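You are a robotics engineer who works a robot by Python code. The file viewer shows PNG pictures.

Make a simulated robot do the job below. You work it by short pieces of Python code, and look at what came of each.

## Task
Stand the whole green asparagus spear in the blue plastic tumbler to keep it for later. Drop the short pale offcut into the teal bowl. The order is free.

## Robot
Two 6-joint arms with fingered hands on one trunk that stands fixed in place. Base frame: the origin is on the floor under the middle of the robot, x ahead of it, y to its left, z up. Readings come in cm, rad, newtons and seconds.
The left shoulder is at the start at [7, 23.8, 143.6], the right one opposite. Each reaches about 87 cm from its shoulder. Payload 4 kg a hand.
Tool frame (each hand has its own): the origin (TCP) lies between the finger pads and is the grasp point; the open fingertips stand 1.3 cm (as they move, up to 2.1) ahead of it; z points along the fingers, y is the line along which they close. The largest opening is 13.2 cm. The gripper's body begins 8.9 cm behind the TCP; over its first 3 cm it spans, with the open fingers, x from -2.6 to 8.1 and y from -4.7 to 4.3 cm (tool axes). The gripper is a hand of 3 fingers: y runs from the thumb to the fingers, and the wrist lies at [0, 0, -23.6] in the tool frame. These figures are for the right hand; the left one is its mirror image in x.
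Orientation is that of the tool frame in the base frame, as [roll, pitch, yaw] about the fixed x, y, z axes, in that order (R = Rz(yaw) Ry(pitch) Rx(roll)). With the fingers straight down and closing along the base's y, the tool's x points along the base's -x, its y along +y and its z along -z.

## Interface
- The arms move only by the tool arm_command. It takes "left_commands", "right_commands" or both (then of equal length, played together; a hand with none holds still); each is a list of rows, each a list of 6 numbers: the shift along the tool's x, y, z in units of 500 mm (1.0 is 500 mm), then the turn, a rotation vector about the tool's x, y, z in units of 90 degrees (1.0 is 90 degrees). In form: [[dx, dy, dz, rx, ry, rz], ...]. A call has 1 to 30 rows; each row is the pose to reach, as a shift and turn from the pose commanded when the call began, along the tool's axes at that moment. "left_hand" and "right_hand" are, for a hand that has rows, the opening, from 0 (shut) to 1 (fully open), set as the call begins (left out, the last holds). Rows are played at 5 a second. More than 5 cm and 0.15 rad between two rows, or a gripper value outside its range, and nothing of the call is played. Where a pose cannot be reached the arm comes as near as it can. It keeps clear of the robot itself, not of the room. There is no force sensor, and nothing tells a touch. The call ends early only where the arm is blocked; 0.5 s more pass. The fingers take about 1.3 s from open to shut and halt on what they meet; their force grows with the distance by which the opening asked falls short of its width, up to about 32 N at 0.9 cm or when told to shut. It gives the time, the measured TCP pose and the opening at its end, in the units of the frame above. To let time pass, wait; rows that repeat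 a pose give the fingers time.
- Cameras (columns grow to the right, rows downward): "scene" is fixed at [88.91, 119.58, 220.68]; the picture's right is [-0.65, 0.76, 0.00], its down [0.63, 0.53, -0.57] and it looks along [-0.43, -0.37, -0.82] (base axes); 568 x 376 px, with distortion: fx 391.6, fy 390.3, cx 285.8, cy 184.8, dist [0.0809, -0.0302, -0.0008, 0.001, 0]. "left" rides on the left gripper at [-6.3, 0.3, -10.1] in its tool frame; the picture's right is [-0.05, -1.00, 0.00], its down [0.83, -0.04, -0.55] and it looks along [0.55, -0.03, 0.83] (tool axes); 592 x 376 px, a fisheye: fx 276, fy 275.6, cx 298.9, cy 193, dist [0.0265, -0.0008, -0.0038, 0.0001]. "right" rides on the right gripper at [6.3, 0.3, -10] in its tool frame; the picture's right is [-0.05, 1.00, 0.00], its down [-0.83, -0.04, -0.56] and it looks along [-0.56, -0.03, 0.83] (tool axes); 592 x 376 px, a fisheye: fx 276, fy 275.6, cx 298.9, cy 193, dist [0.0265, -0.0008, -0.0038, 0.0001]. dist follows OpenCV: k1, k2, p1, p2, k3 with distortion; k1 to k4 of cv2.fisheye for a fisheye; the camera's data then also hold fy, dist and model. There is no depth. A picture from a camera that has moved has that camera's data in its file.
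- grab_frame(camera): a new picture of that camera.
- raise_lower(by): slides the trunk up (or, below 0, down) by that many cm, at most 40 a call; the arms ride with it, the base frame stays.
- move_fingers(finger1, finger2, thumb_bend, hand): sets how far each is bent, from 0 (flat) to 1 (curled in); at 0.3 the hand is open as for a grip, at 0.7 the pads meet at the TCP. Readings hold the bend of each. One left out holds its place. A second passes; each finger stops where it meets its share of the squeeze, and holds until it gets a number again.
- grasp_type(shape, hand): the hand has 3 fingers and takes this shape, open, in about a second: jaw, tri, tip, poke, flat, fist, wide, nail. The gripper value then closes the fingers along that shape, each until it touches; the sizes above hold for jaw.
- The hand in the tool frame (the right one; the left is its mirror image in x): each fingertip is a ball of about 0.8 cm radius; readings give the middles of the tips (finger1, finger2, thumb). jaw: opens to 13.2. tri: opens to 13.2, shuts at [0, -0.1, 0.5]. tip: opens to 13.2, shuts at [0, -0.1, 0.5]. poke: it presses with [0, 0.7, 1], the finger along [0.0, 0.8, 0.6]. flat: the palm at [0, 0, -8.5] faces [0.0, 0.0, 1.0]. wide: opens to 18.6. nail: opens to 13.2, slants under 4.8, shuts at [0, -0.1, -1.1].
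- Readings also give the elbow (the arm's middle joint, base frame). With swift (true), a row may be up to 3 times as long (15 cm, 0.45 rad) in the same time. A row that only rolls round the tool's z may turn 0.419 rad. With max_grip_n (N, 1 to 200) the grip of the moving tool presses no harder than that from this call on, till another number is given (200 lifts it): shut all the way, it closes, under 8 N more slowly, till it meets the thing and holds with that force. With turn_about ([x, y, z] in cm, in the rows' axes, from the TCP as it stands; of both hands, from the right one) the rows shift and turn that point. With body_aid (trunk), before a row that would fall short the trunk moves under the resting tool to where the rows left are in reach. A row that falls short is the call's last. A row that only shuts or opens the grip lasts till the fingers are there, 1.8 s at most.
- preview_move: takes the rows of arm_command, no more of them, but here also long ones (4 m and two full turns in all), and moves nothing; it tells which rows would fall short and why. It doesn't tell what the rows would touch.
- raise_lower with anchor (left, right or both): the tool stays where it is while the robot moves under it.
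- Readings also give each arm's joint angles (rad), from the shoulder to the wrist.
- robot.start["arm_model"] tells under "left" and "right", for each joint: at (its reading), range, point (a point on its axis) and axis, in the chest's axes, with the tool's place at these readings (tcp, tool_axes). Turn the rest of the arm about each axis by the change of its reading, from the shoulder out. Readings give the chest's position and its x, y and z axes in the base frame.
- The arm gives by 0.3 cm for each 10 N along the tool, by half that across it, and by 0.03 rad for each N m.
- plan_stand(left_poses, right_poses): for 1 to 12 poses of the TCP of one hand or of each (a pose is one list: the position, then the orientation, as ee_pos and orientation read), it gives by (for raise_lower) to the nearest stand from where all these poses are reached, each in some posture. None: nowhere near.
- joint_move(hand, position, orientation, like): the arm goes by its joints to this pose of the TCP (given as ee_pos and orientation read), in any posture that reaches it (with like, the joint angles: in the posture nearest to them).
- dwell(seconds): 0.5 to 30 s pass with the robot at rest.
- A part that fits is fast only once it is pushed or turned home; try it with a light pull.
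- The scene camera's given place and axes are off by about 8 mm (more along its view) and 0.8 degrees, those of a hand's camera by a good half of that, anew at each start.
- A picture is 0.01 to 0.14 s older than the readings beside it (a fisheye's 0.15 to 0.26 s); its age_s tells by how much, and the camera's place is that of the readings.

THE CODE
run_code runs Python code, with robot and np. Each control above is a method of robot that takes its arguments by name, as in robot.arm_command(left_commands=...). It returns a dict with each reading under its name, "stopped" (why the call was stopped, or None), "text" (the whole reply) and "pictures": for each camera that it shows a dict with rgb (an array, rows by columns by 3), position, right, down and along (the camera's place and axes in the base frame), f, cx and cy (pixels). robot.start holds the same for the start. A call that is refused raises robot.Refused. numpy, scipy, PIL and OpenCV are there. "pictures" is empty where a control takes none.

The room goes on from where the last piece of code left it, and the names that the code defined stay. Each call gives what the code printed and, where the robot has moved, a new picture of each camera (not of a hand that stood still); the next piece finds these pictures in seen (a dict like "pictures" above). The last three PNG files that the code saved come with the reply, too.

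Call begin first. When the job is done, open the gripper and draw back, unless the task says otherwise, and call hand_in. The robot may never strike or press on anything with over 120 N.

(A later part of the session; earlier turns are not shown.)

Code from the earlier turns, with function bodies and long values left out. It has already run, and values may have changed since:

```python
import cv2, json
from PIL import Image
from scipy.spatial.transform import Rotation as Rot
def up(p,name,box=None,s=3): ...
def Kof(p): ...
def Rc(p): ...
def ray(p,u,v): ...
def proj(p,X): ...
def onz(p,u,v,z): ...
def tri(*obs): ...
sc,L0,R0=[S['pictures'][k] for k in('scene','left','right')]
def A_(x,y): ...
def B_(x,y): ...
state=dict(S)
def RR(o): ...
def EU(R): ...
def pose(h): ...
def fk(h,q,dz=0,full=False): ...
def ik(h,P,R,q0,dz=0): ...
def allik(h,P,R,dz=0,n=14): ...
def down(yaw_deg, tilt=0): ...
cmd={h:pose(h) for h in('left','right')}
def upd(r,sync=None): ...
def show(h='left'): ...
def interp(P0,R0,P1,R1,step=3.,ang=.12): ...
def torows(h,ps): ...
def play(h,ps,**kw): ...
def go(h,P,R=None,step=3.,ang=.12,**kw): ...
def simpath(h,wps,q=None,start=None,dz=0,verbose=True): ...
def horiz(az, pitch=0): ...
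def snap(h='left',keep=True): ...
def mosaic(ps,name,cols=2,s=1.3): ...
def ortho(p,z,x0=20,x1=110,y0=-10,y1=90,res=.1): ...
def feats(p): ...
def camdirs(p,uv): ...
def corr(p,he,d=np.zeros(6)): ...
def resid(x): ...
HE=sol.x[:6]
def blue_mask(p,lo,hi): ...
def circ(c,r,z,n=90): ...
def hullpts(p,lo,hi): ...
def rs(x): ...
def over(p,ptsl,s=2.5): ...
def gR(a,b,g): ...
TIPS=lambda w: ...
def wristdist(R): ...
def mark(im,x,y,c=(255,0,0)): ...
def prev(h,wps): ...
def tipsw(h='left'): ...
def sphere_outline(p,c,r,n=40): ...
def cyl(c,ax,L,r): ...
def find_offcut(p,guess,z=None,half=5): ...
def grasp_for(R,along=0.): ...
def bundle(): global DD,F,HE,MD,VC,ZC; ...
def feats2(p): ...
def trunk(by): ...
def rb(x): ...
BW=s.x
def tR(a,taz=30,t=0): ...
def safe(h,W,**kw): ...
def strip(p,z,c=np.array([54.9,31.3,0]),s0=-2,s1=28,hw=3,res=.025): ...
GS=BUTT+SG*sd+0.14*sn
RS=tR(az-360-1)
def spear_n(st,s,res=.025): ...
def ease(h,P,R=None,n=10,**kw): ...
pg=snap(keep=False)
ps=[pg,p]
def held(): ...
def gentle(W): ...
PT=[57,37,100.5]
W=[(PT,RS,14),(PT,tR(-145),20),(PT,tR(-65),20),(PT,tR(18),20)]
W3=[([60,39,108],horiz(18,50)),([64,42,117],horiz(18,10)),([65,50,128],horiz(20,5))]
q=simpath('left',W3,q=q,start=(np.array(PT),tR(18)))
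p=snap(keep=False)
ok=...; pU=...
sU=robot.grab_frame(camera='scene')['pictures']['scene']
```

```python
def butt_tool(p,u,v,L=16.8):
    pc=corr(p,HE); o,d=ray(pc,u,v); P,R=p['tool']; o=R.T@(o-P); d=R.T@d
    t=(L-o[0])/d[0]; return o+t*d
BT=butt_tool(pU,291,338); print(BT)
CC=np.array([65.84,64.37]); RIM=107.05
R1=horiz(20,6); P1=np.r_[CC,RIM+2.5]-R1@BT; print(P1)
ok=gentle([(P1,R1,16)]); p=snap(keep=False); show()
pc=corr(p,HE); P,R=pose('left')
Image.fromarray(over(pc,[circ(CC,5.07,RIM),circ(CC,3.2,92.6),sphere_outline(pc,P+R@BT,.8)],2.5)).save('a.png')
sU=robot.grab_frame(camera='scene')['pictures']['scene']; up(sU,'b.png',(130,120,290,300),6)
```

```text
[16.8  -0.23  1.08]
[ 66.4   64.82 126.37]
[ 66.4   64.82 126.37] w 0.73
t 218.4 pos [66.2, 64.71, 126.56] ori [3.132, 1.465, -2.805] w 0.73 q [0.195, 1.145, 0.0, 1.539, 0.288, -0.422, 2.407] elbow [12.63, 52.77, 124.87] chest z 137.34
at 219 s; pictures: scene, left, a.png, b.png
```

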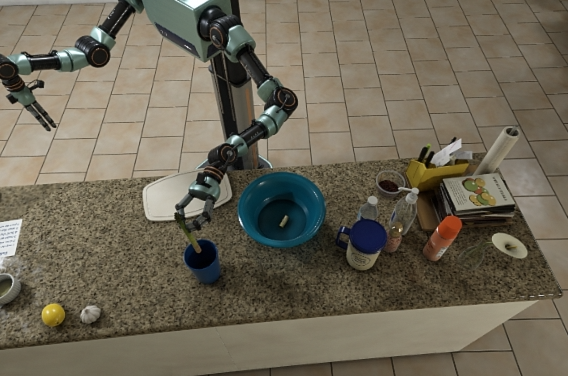

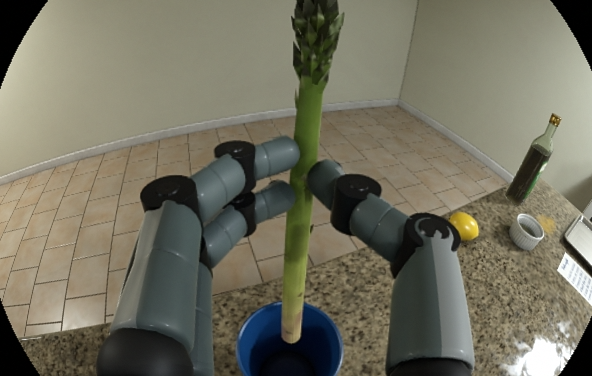

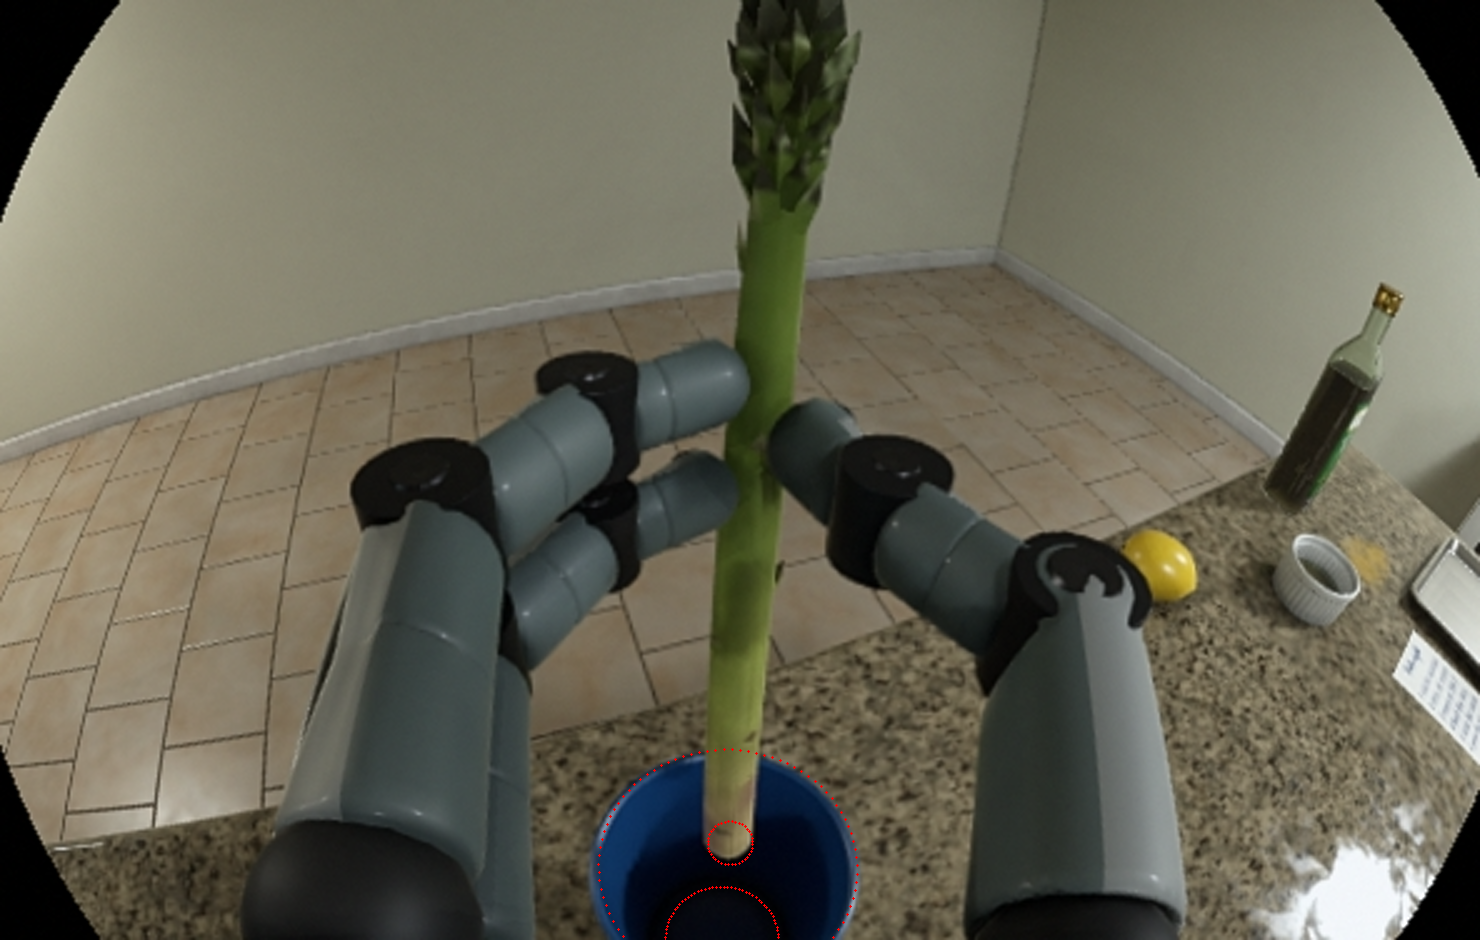

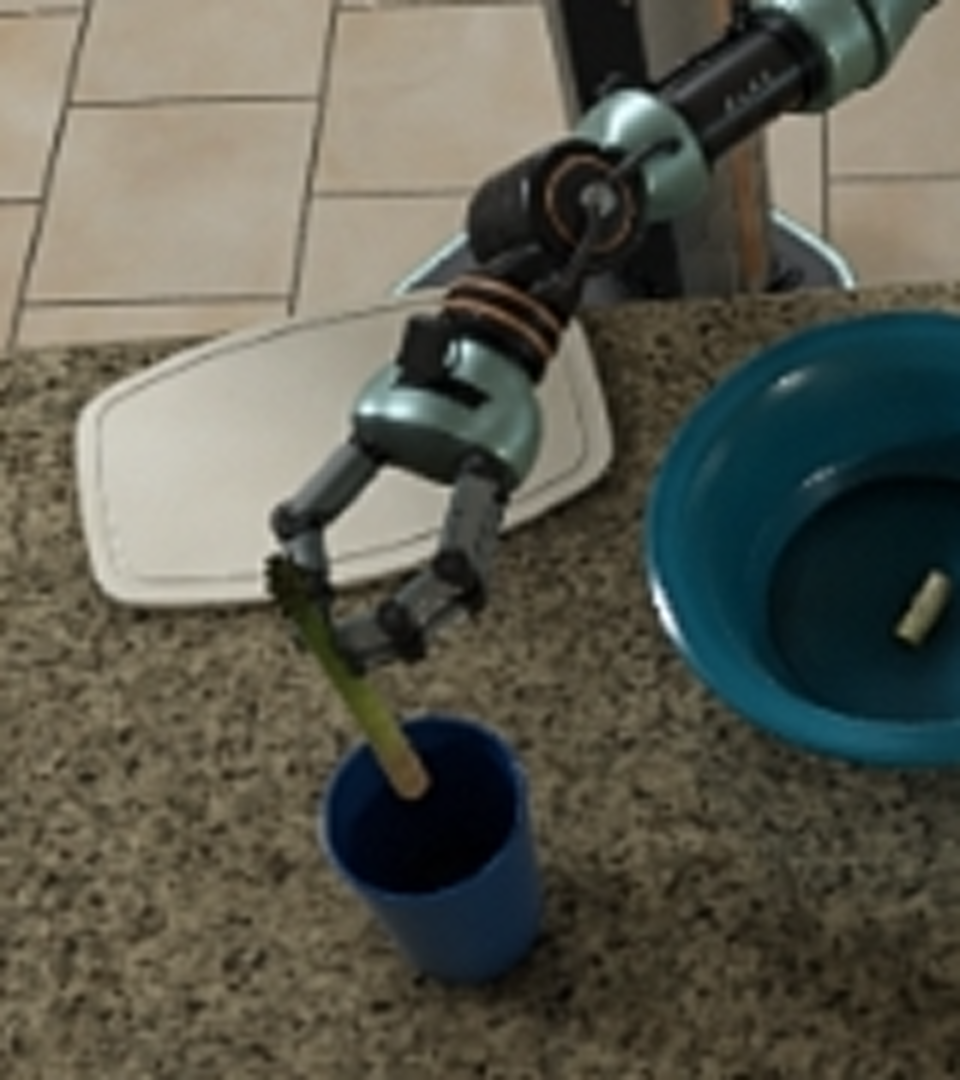

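```python
fw=np.array([np.cos(np.radians(20)),np.sin(np.radians(20)),0]); lf=np.array([-fw[1],fw[0],0])
def at_butt(rad,z,pitch): 
    R=horiz(20,pitch); return np.r_[CC,z]+fw*rad+lf*.1-R@BT+[.15,.1,-.15],R
P2,R2=at_butt(-.8,97.0,14); print(P2)
ok=gentle([(P2,R2,16)]); p=snap(keep=False); show()
pc=corr(p,HE); P,R=pose('left'); pI=p
Image.fromarray(over(pc,[circ(CC,5.07,RIM),circ(CC,3.2,92.6),sphere_outline(pc,P+R@BT,.8)],2.5)).save('a.png')
sU=robot.grab_frame(camera='scene')['pictures']['scene']; up(sU,'b.png',(130,140,290,300),6)
```

```text
[ 67.96  65.53 113.41]
[ 67.96  65.53 113.41] w 0.64
t 222.4 pos [67.67, 65.38, 113.56] ori [-3.141, 1.33, -2.795] w 0.64 q [0.269, 0.885, 0.0, 1.297, 0.463, -0.354, 1.967] elbow [15.51, 48.83, 118.44] chest z 137.34
at 223 s; pictures: scene, left, a.png, b.png
```

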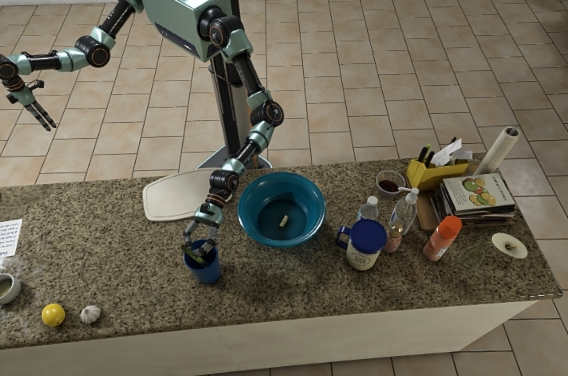

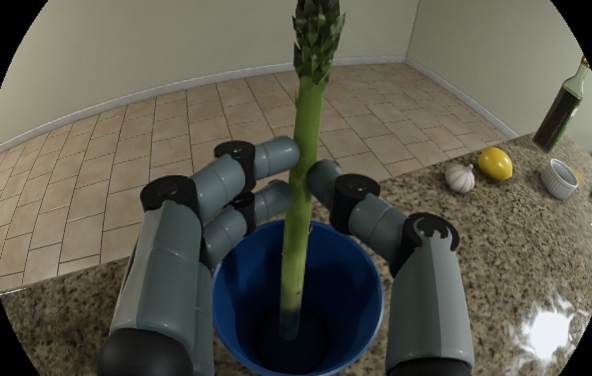

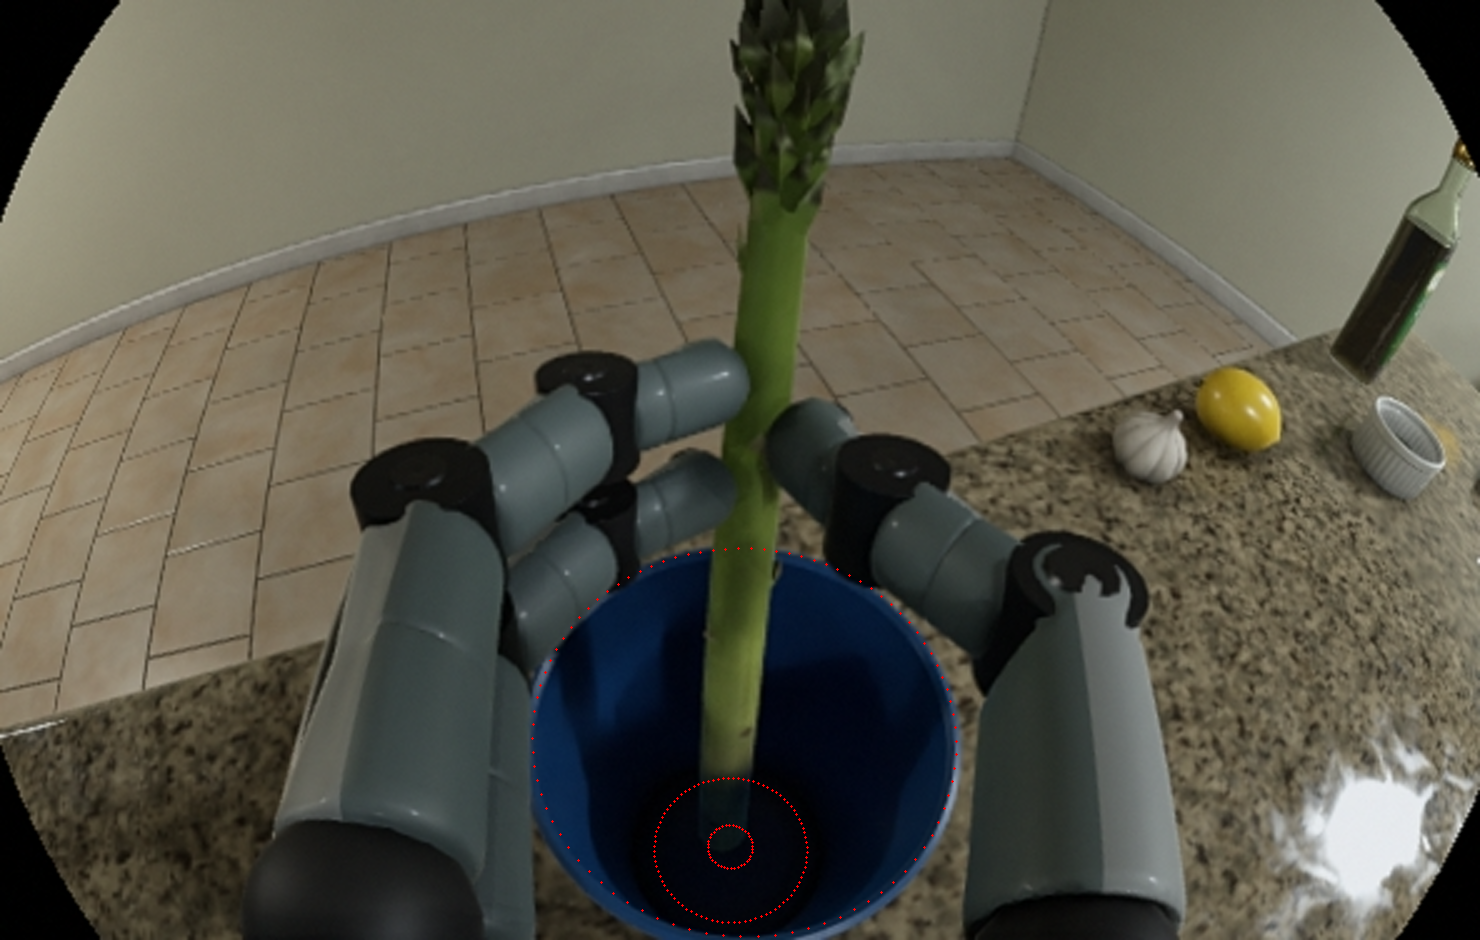

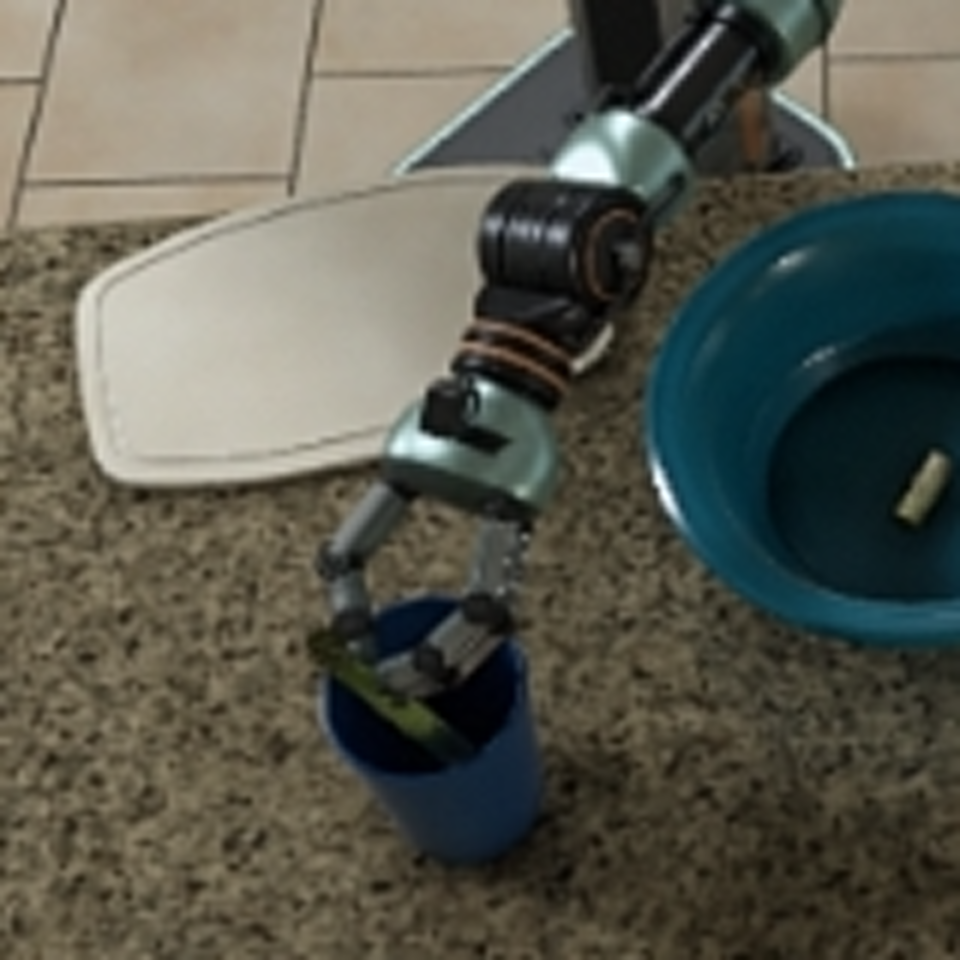

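```python
P3,R3=at_butt(-.6,93.85,20); print(P3)
ease('left',P3,R3,n=9); print(state['left_width'],pose('left')[0])
r=robot.grab_frame(camera='left'); up(r['pictures']['left'],'a.png',None,2)
play('left',[cmd['left']]*5,left_hand=0.2); p=snap(keep=False); show()
sU=robot.grab_frame(camera='scene')['pictures']['scene']; up(sU,'b.png',(130,140,290,300),6)
```

```text
[ 69.76  66.19 109.86]
0.63 [ 69.47  66.03 110.1 ]
t 227.6 pos [69.5, 66.15, 110.11] ori [3.134, 1.226, -2.804] w 2.59 q [0.417, 0.796, 0.0, 1.114, 0.665, -0.424, 1.62] elbow [18.89, 46.5, 118.22] chest z 137.34
at 228 s; pictures: scene, left, a.png, b.png
```

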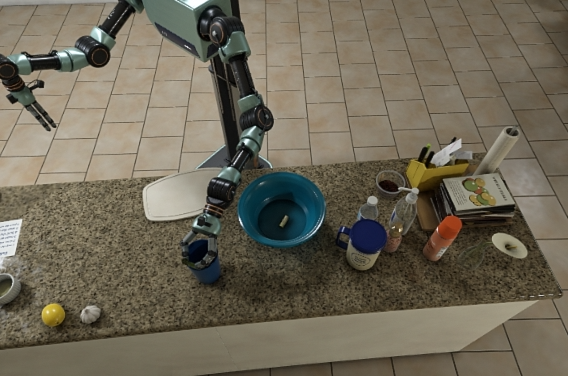

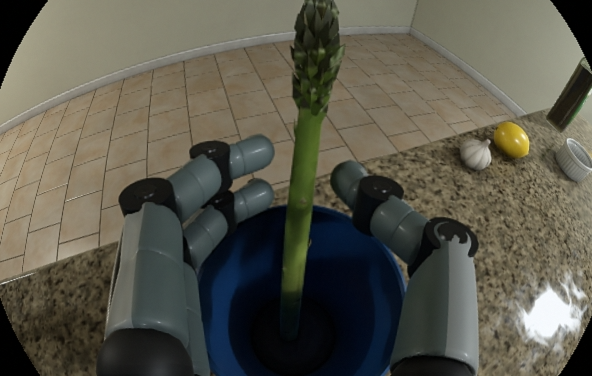

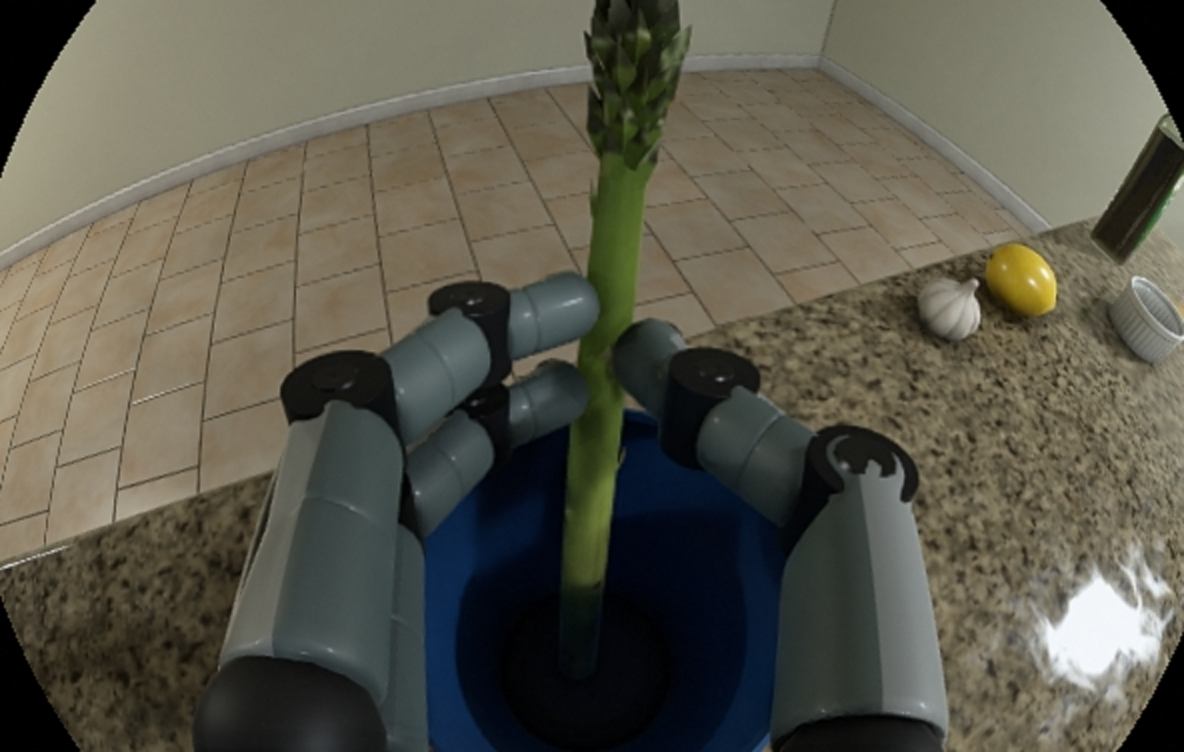

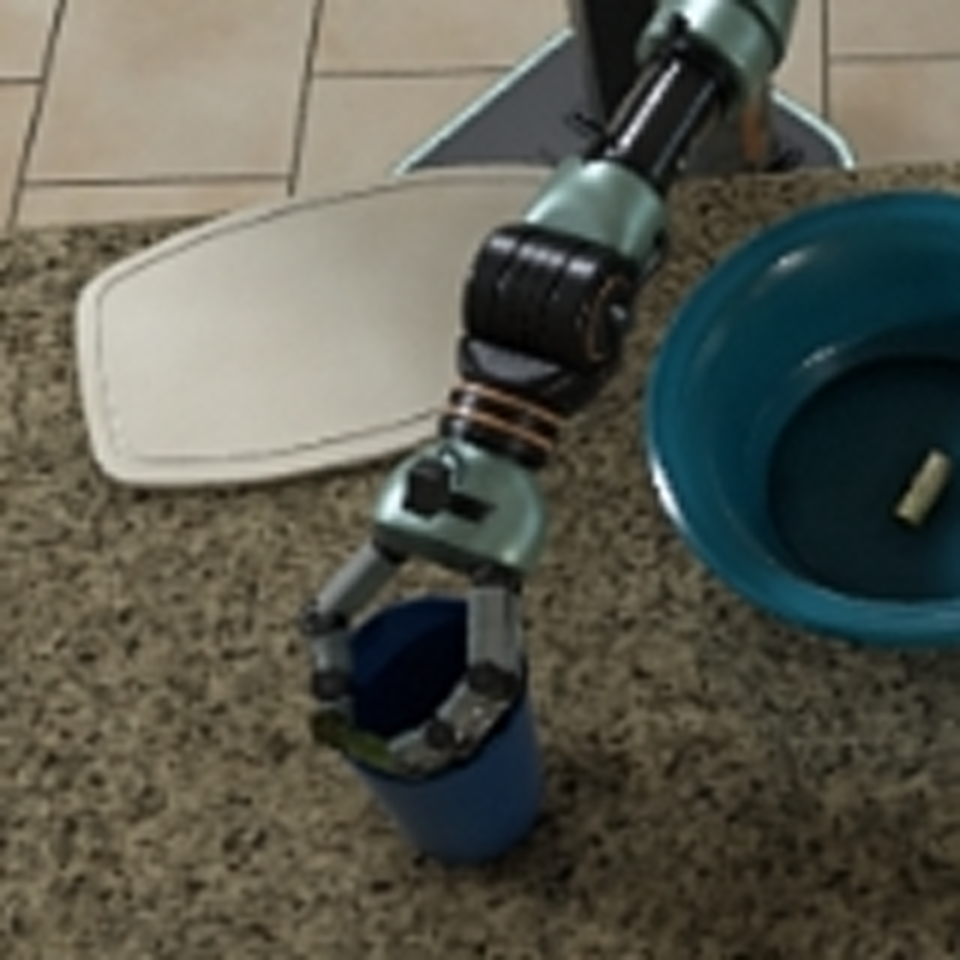

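```python
P,R=cmd['left']
W=[(P-5*R[:,2]+[0,0,1.5],R),([58,54,120],horiz(25,30))]
simpath('left',W)
if safe('left',W[:1],step=1.) and safe('left',W[1:],step=2.):
    play('left',[cmd['left']]*3,left_hand=1.,max_grip_n=200)
    safe('left',[([55,52,122],horiz(45,32))],step=2.)
    trunk(6)
    a=snap(keep=False); upd(robot.dwell(seconds=5)); b=snap(keep=False); show()
    sE=robot.grab_frame(camera='scene')['pictures']['scene']
    Image.fromarray(np.vstack([cv2.resize(x['rgb'][110:350],None,fx=2.5,fy=2.5,interpolation=cv2.INTER_CUBIC) for x in(sc,sE)])).save('a.png')
    Image.fromarray(over(corr(b,HE),[circ(CC,5.07,RIM),circ(BW,BW[2],BW[3])],2.5)).save('b.png')
    print(np.abs(cv2.GaussianBlur(a['rgb'],(0,0),1.5).astype(int)-cv2.GaussianBlur(b['rgb'],(0,0),1.5)).max())
```

```text
[ 65.35  64.58 113.07] q [ 0.2   0.96  0.    1.4   0.52 -0.49  2.02] maxdq 0.22 err 0.00 elbow [ 13.58  50.06 119.95] wrist [ 44.47  56.99 121.16]
[ 58.  54. 120.] q [-0.17  1.57  0.    2.    0.48 -0.9   2.9 ] maxdq 0.25 err 0.02 elbow [ 10.01  55.84 136.87] wrist [ 39.47  45.33 131.82]
NOT [58, 54, 120] left hand would fall short: row 1 (row 1: the arm can't take that pose from this posture; short by 1.6 cm and 0.017 rad; the last pose is in reach with the trunk moved by 5.0 cm; with body_aid the robot looks for a place from which the rows are in reach)
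left fingertips at the last pose, as now bent (base frame): [[57.8, 56.2, 121.0], [56.8, 55.8, 118.9], [59.0, 52.1, 120.0]]
at 230 s; pictures: scene, left
```

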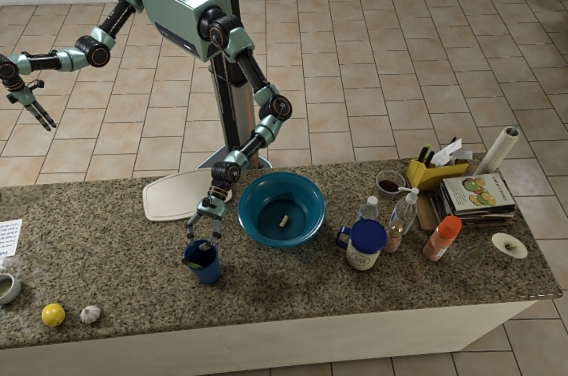

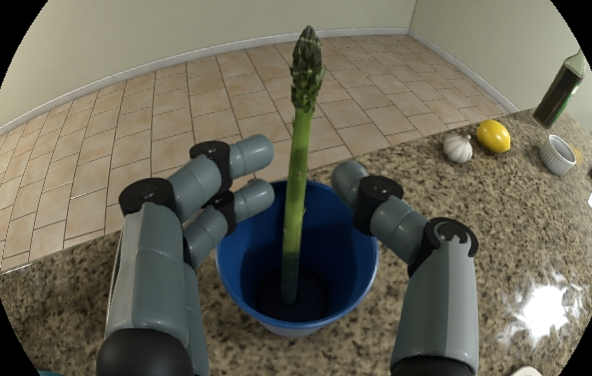

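```python
trunk(8)
W=[([56,50,122],horiz(40,35))]
simpath('left',W)
if safe('left',W,step=2.):
    play('left',[cmd['left']]*4,left_hand=1.,max_grip_n=200)
    a=snap(keep=False); upd(robot.dwell(seconds=5)); b=snap(keep=False); show()
    sE=robot.grab_frame(camera='scene')['pictures']['scene']
    Image.fromarray(np.vstack([cv2.resize(x['rgb'][110:350],None,fx=2.5,fy=2.5,interpolation=cv2.INTER_CUBIC) for x in(sc,sE)])).save('a.png')
    Image.fromarray(over(corr(b,HE),[circ(CC,5.07,RIM),circ(BW,BW[2],BW[3])],2.5)).save('b.png')
    print(np.abs(cv2.GaussianBlur(a['rgb'],(0,0),1.5).astype(int)-cv2.GaussianBlur(b['rgb'],(0,0),1.5)).max())
```

```text
[ 56.  50. 122.] q [ 0.15  0.77  0.    2.05  0.08 -1.49  2.46] maxdq 0.20 err 0.00 elbow [ 13.5   45.87 122.56] wrist [ 41.17  37.56 135.56]
t 241.8 pos [55.69, 49.91, 122.23] ori [-3.134, 0.962, -2.444] w 13.21 q [0.133, 0.796, 0.0, 2.087, 0.098, -1.497, 2.494] elbow [12.93, 46.78, 123.12] chest z 144.79
18
at 242 s; pictures: scene, right, left, a.png, b.png
```

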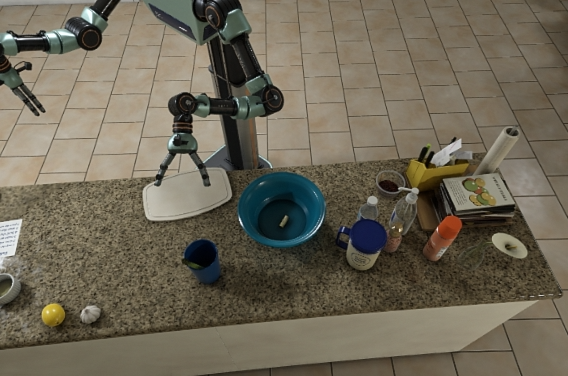

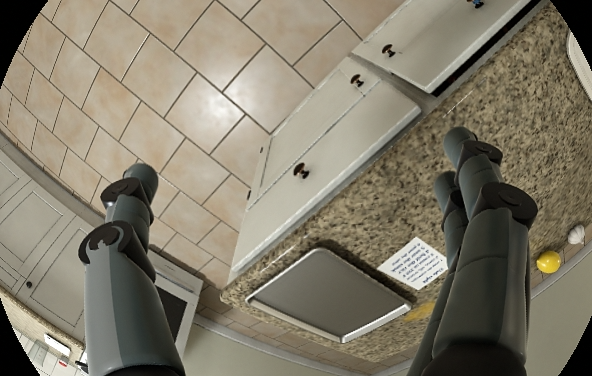

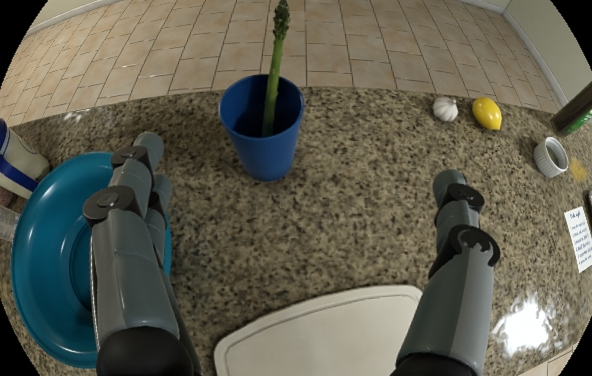

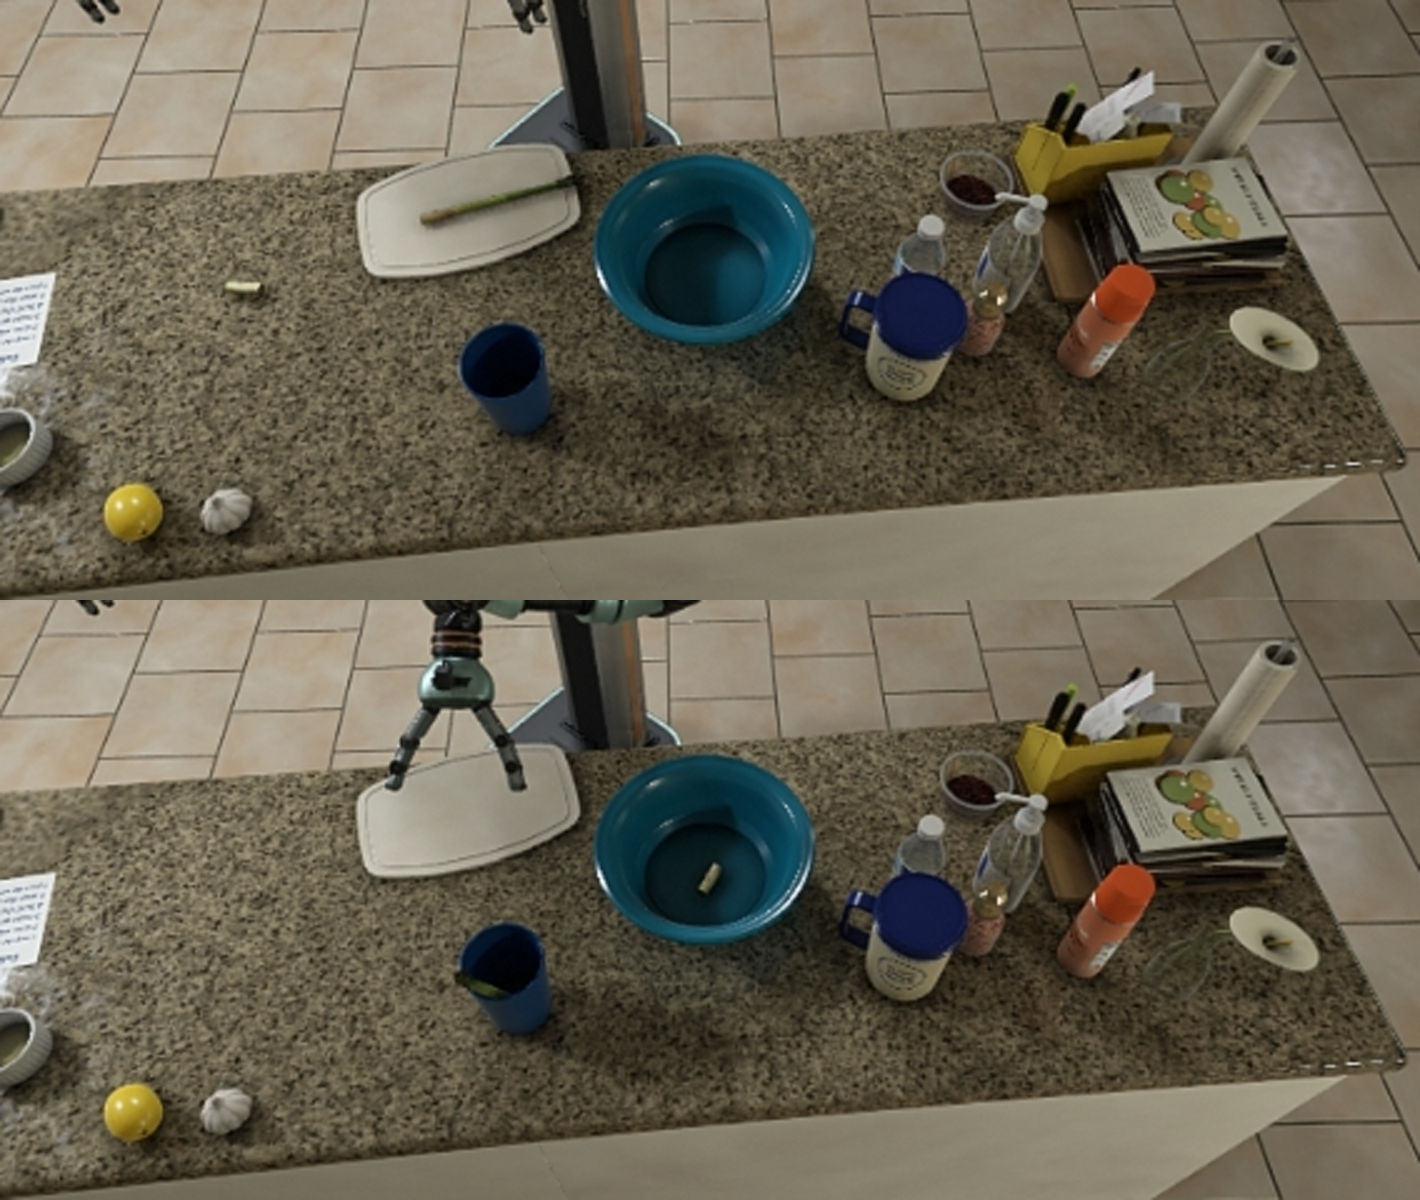

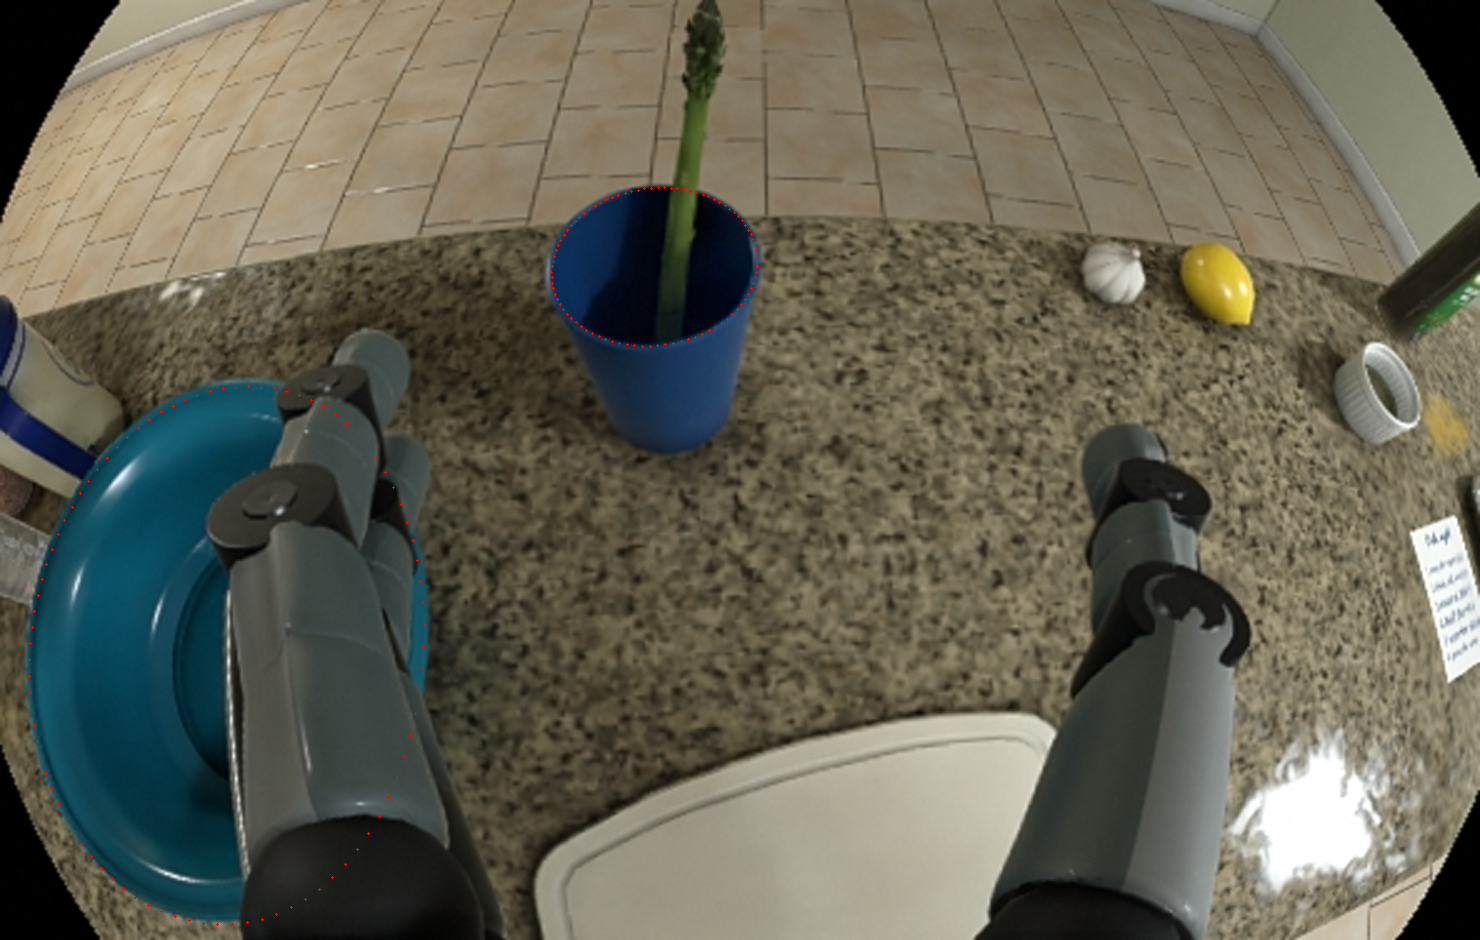

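Request:
hand_in()

```text
Handed in.
```

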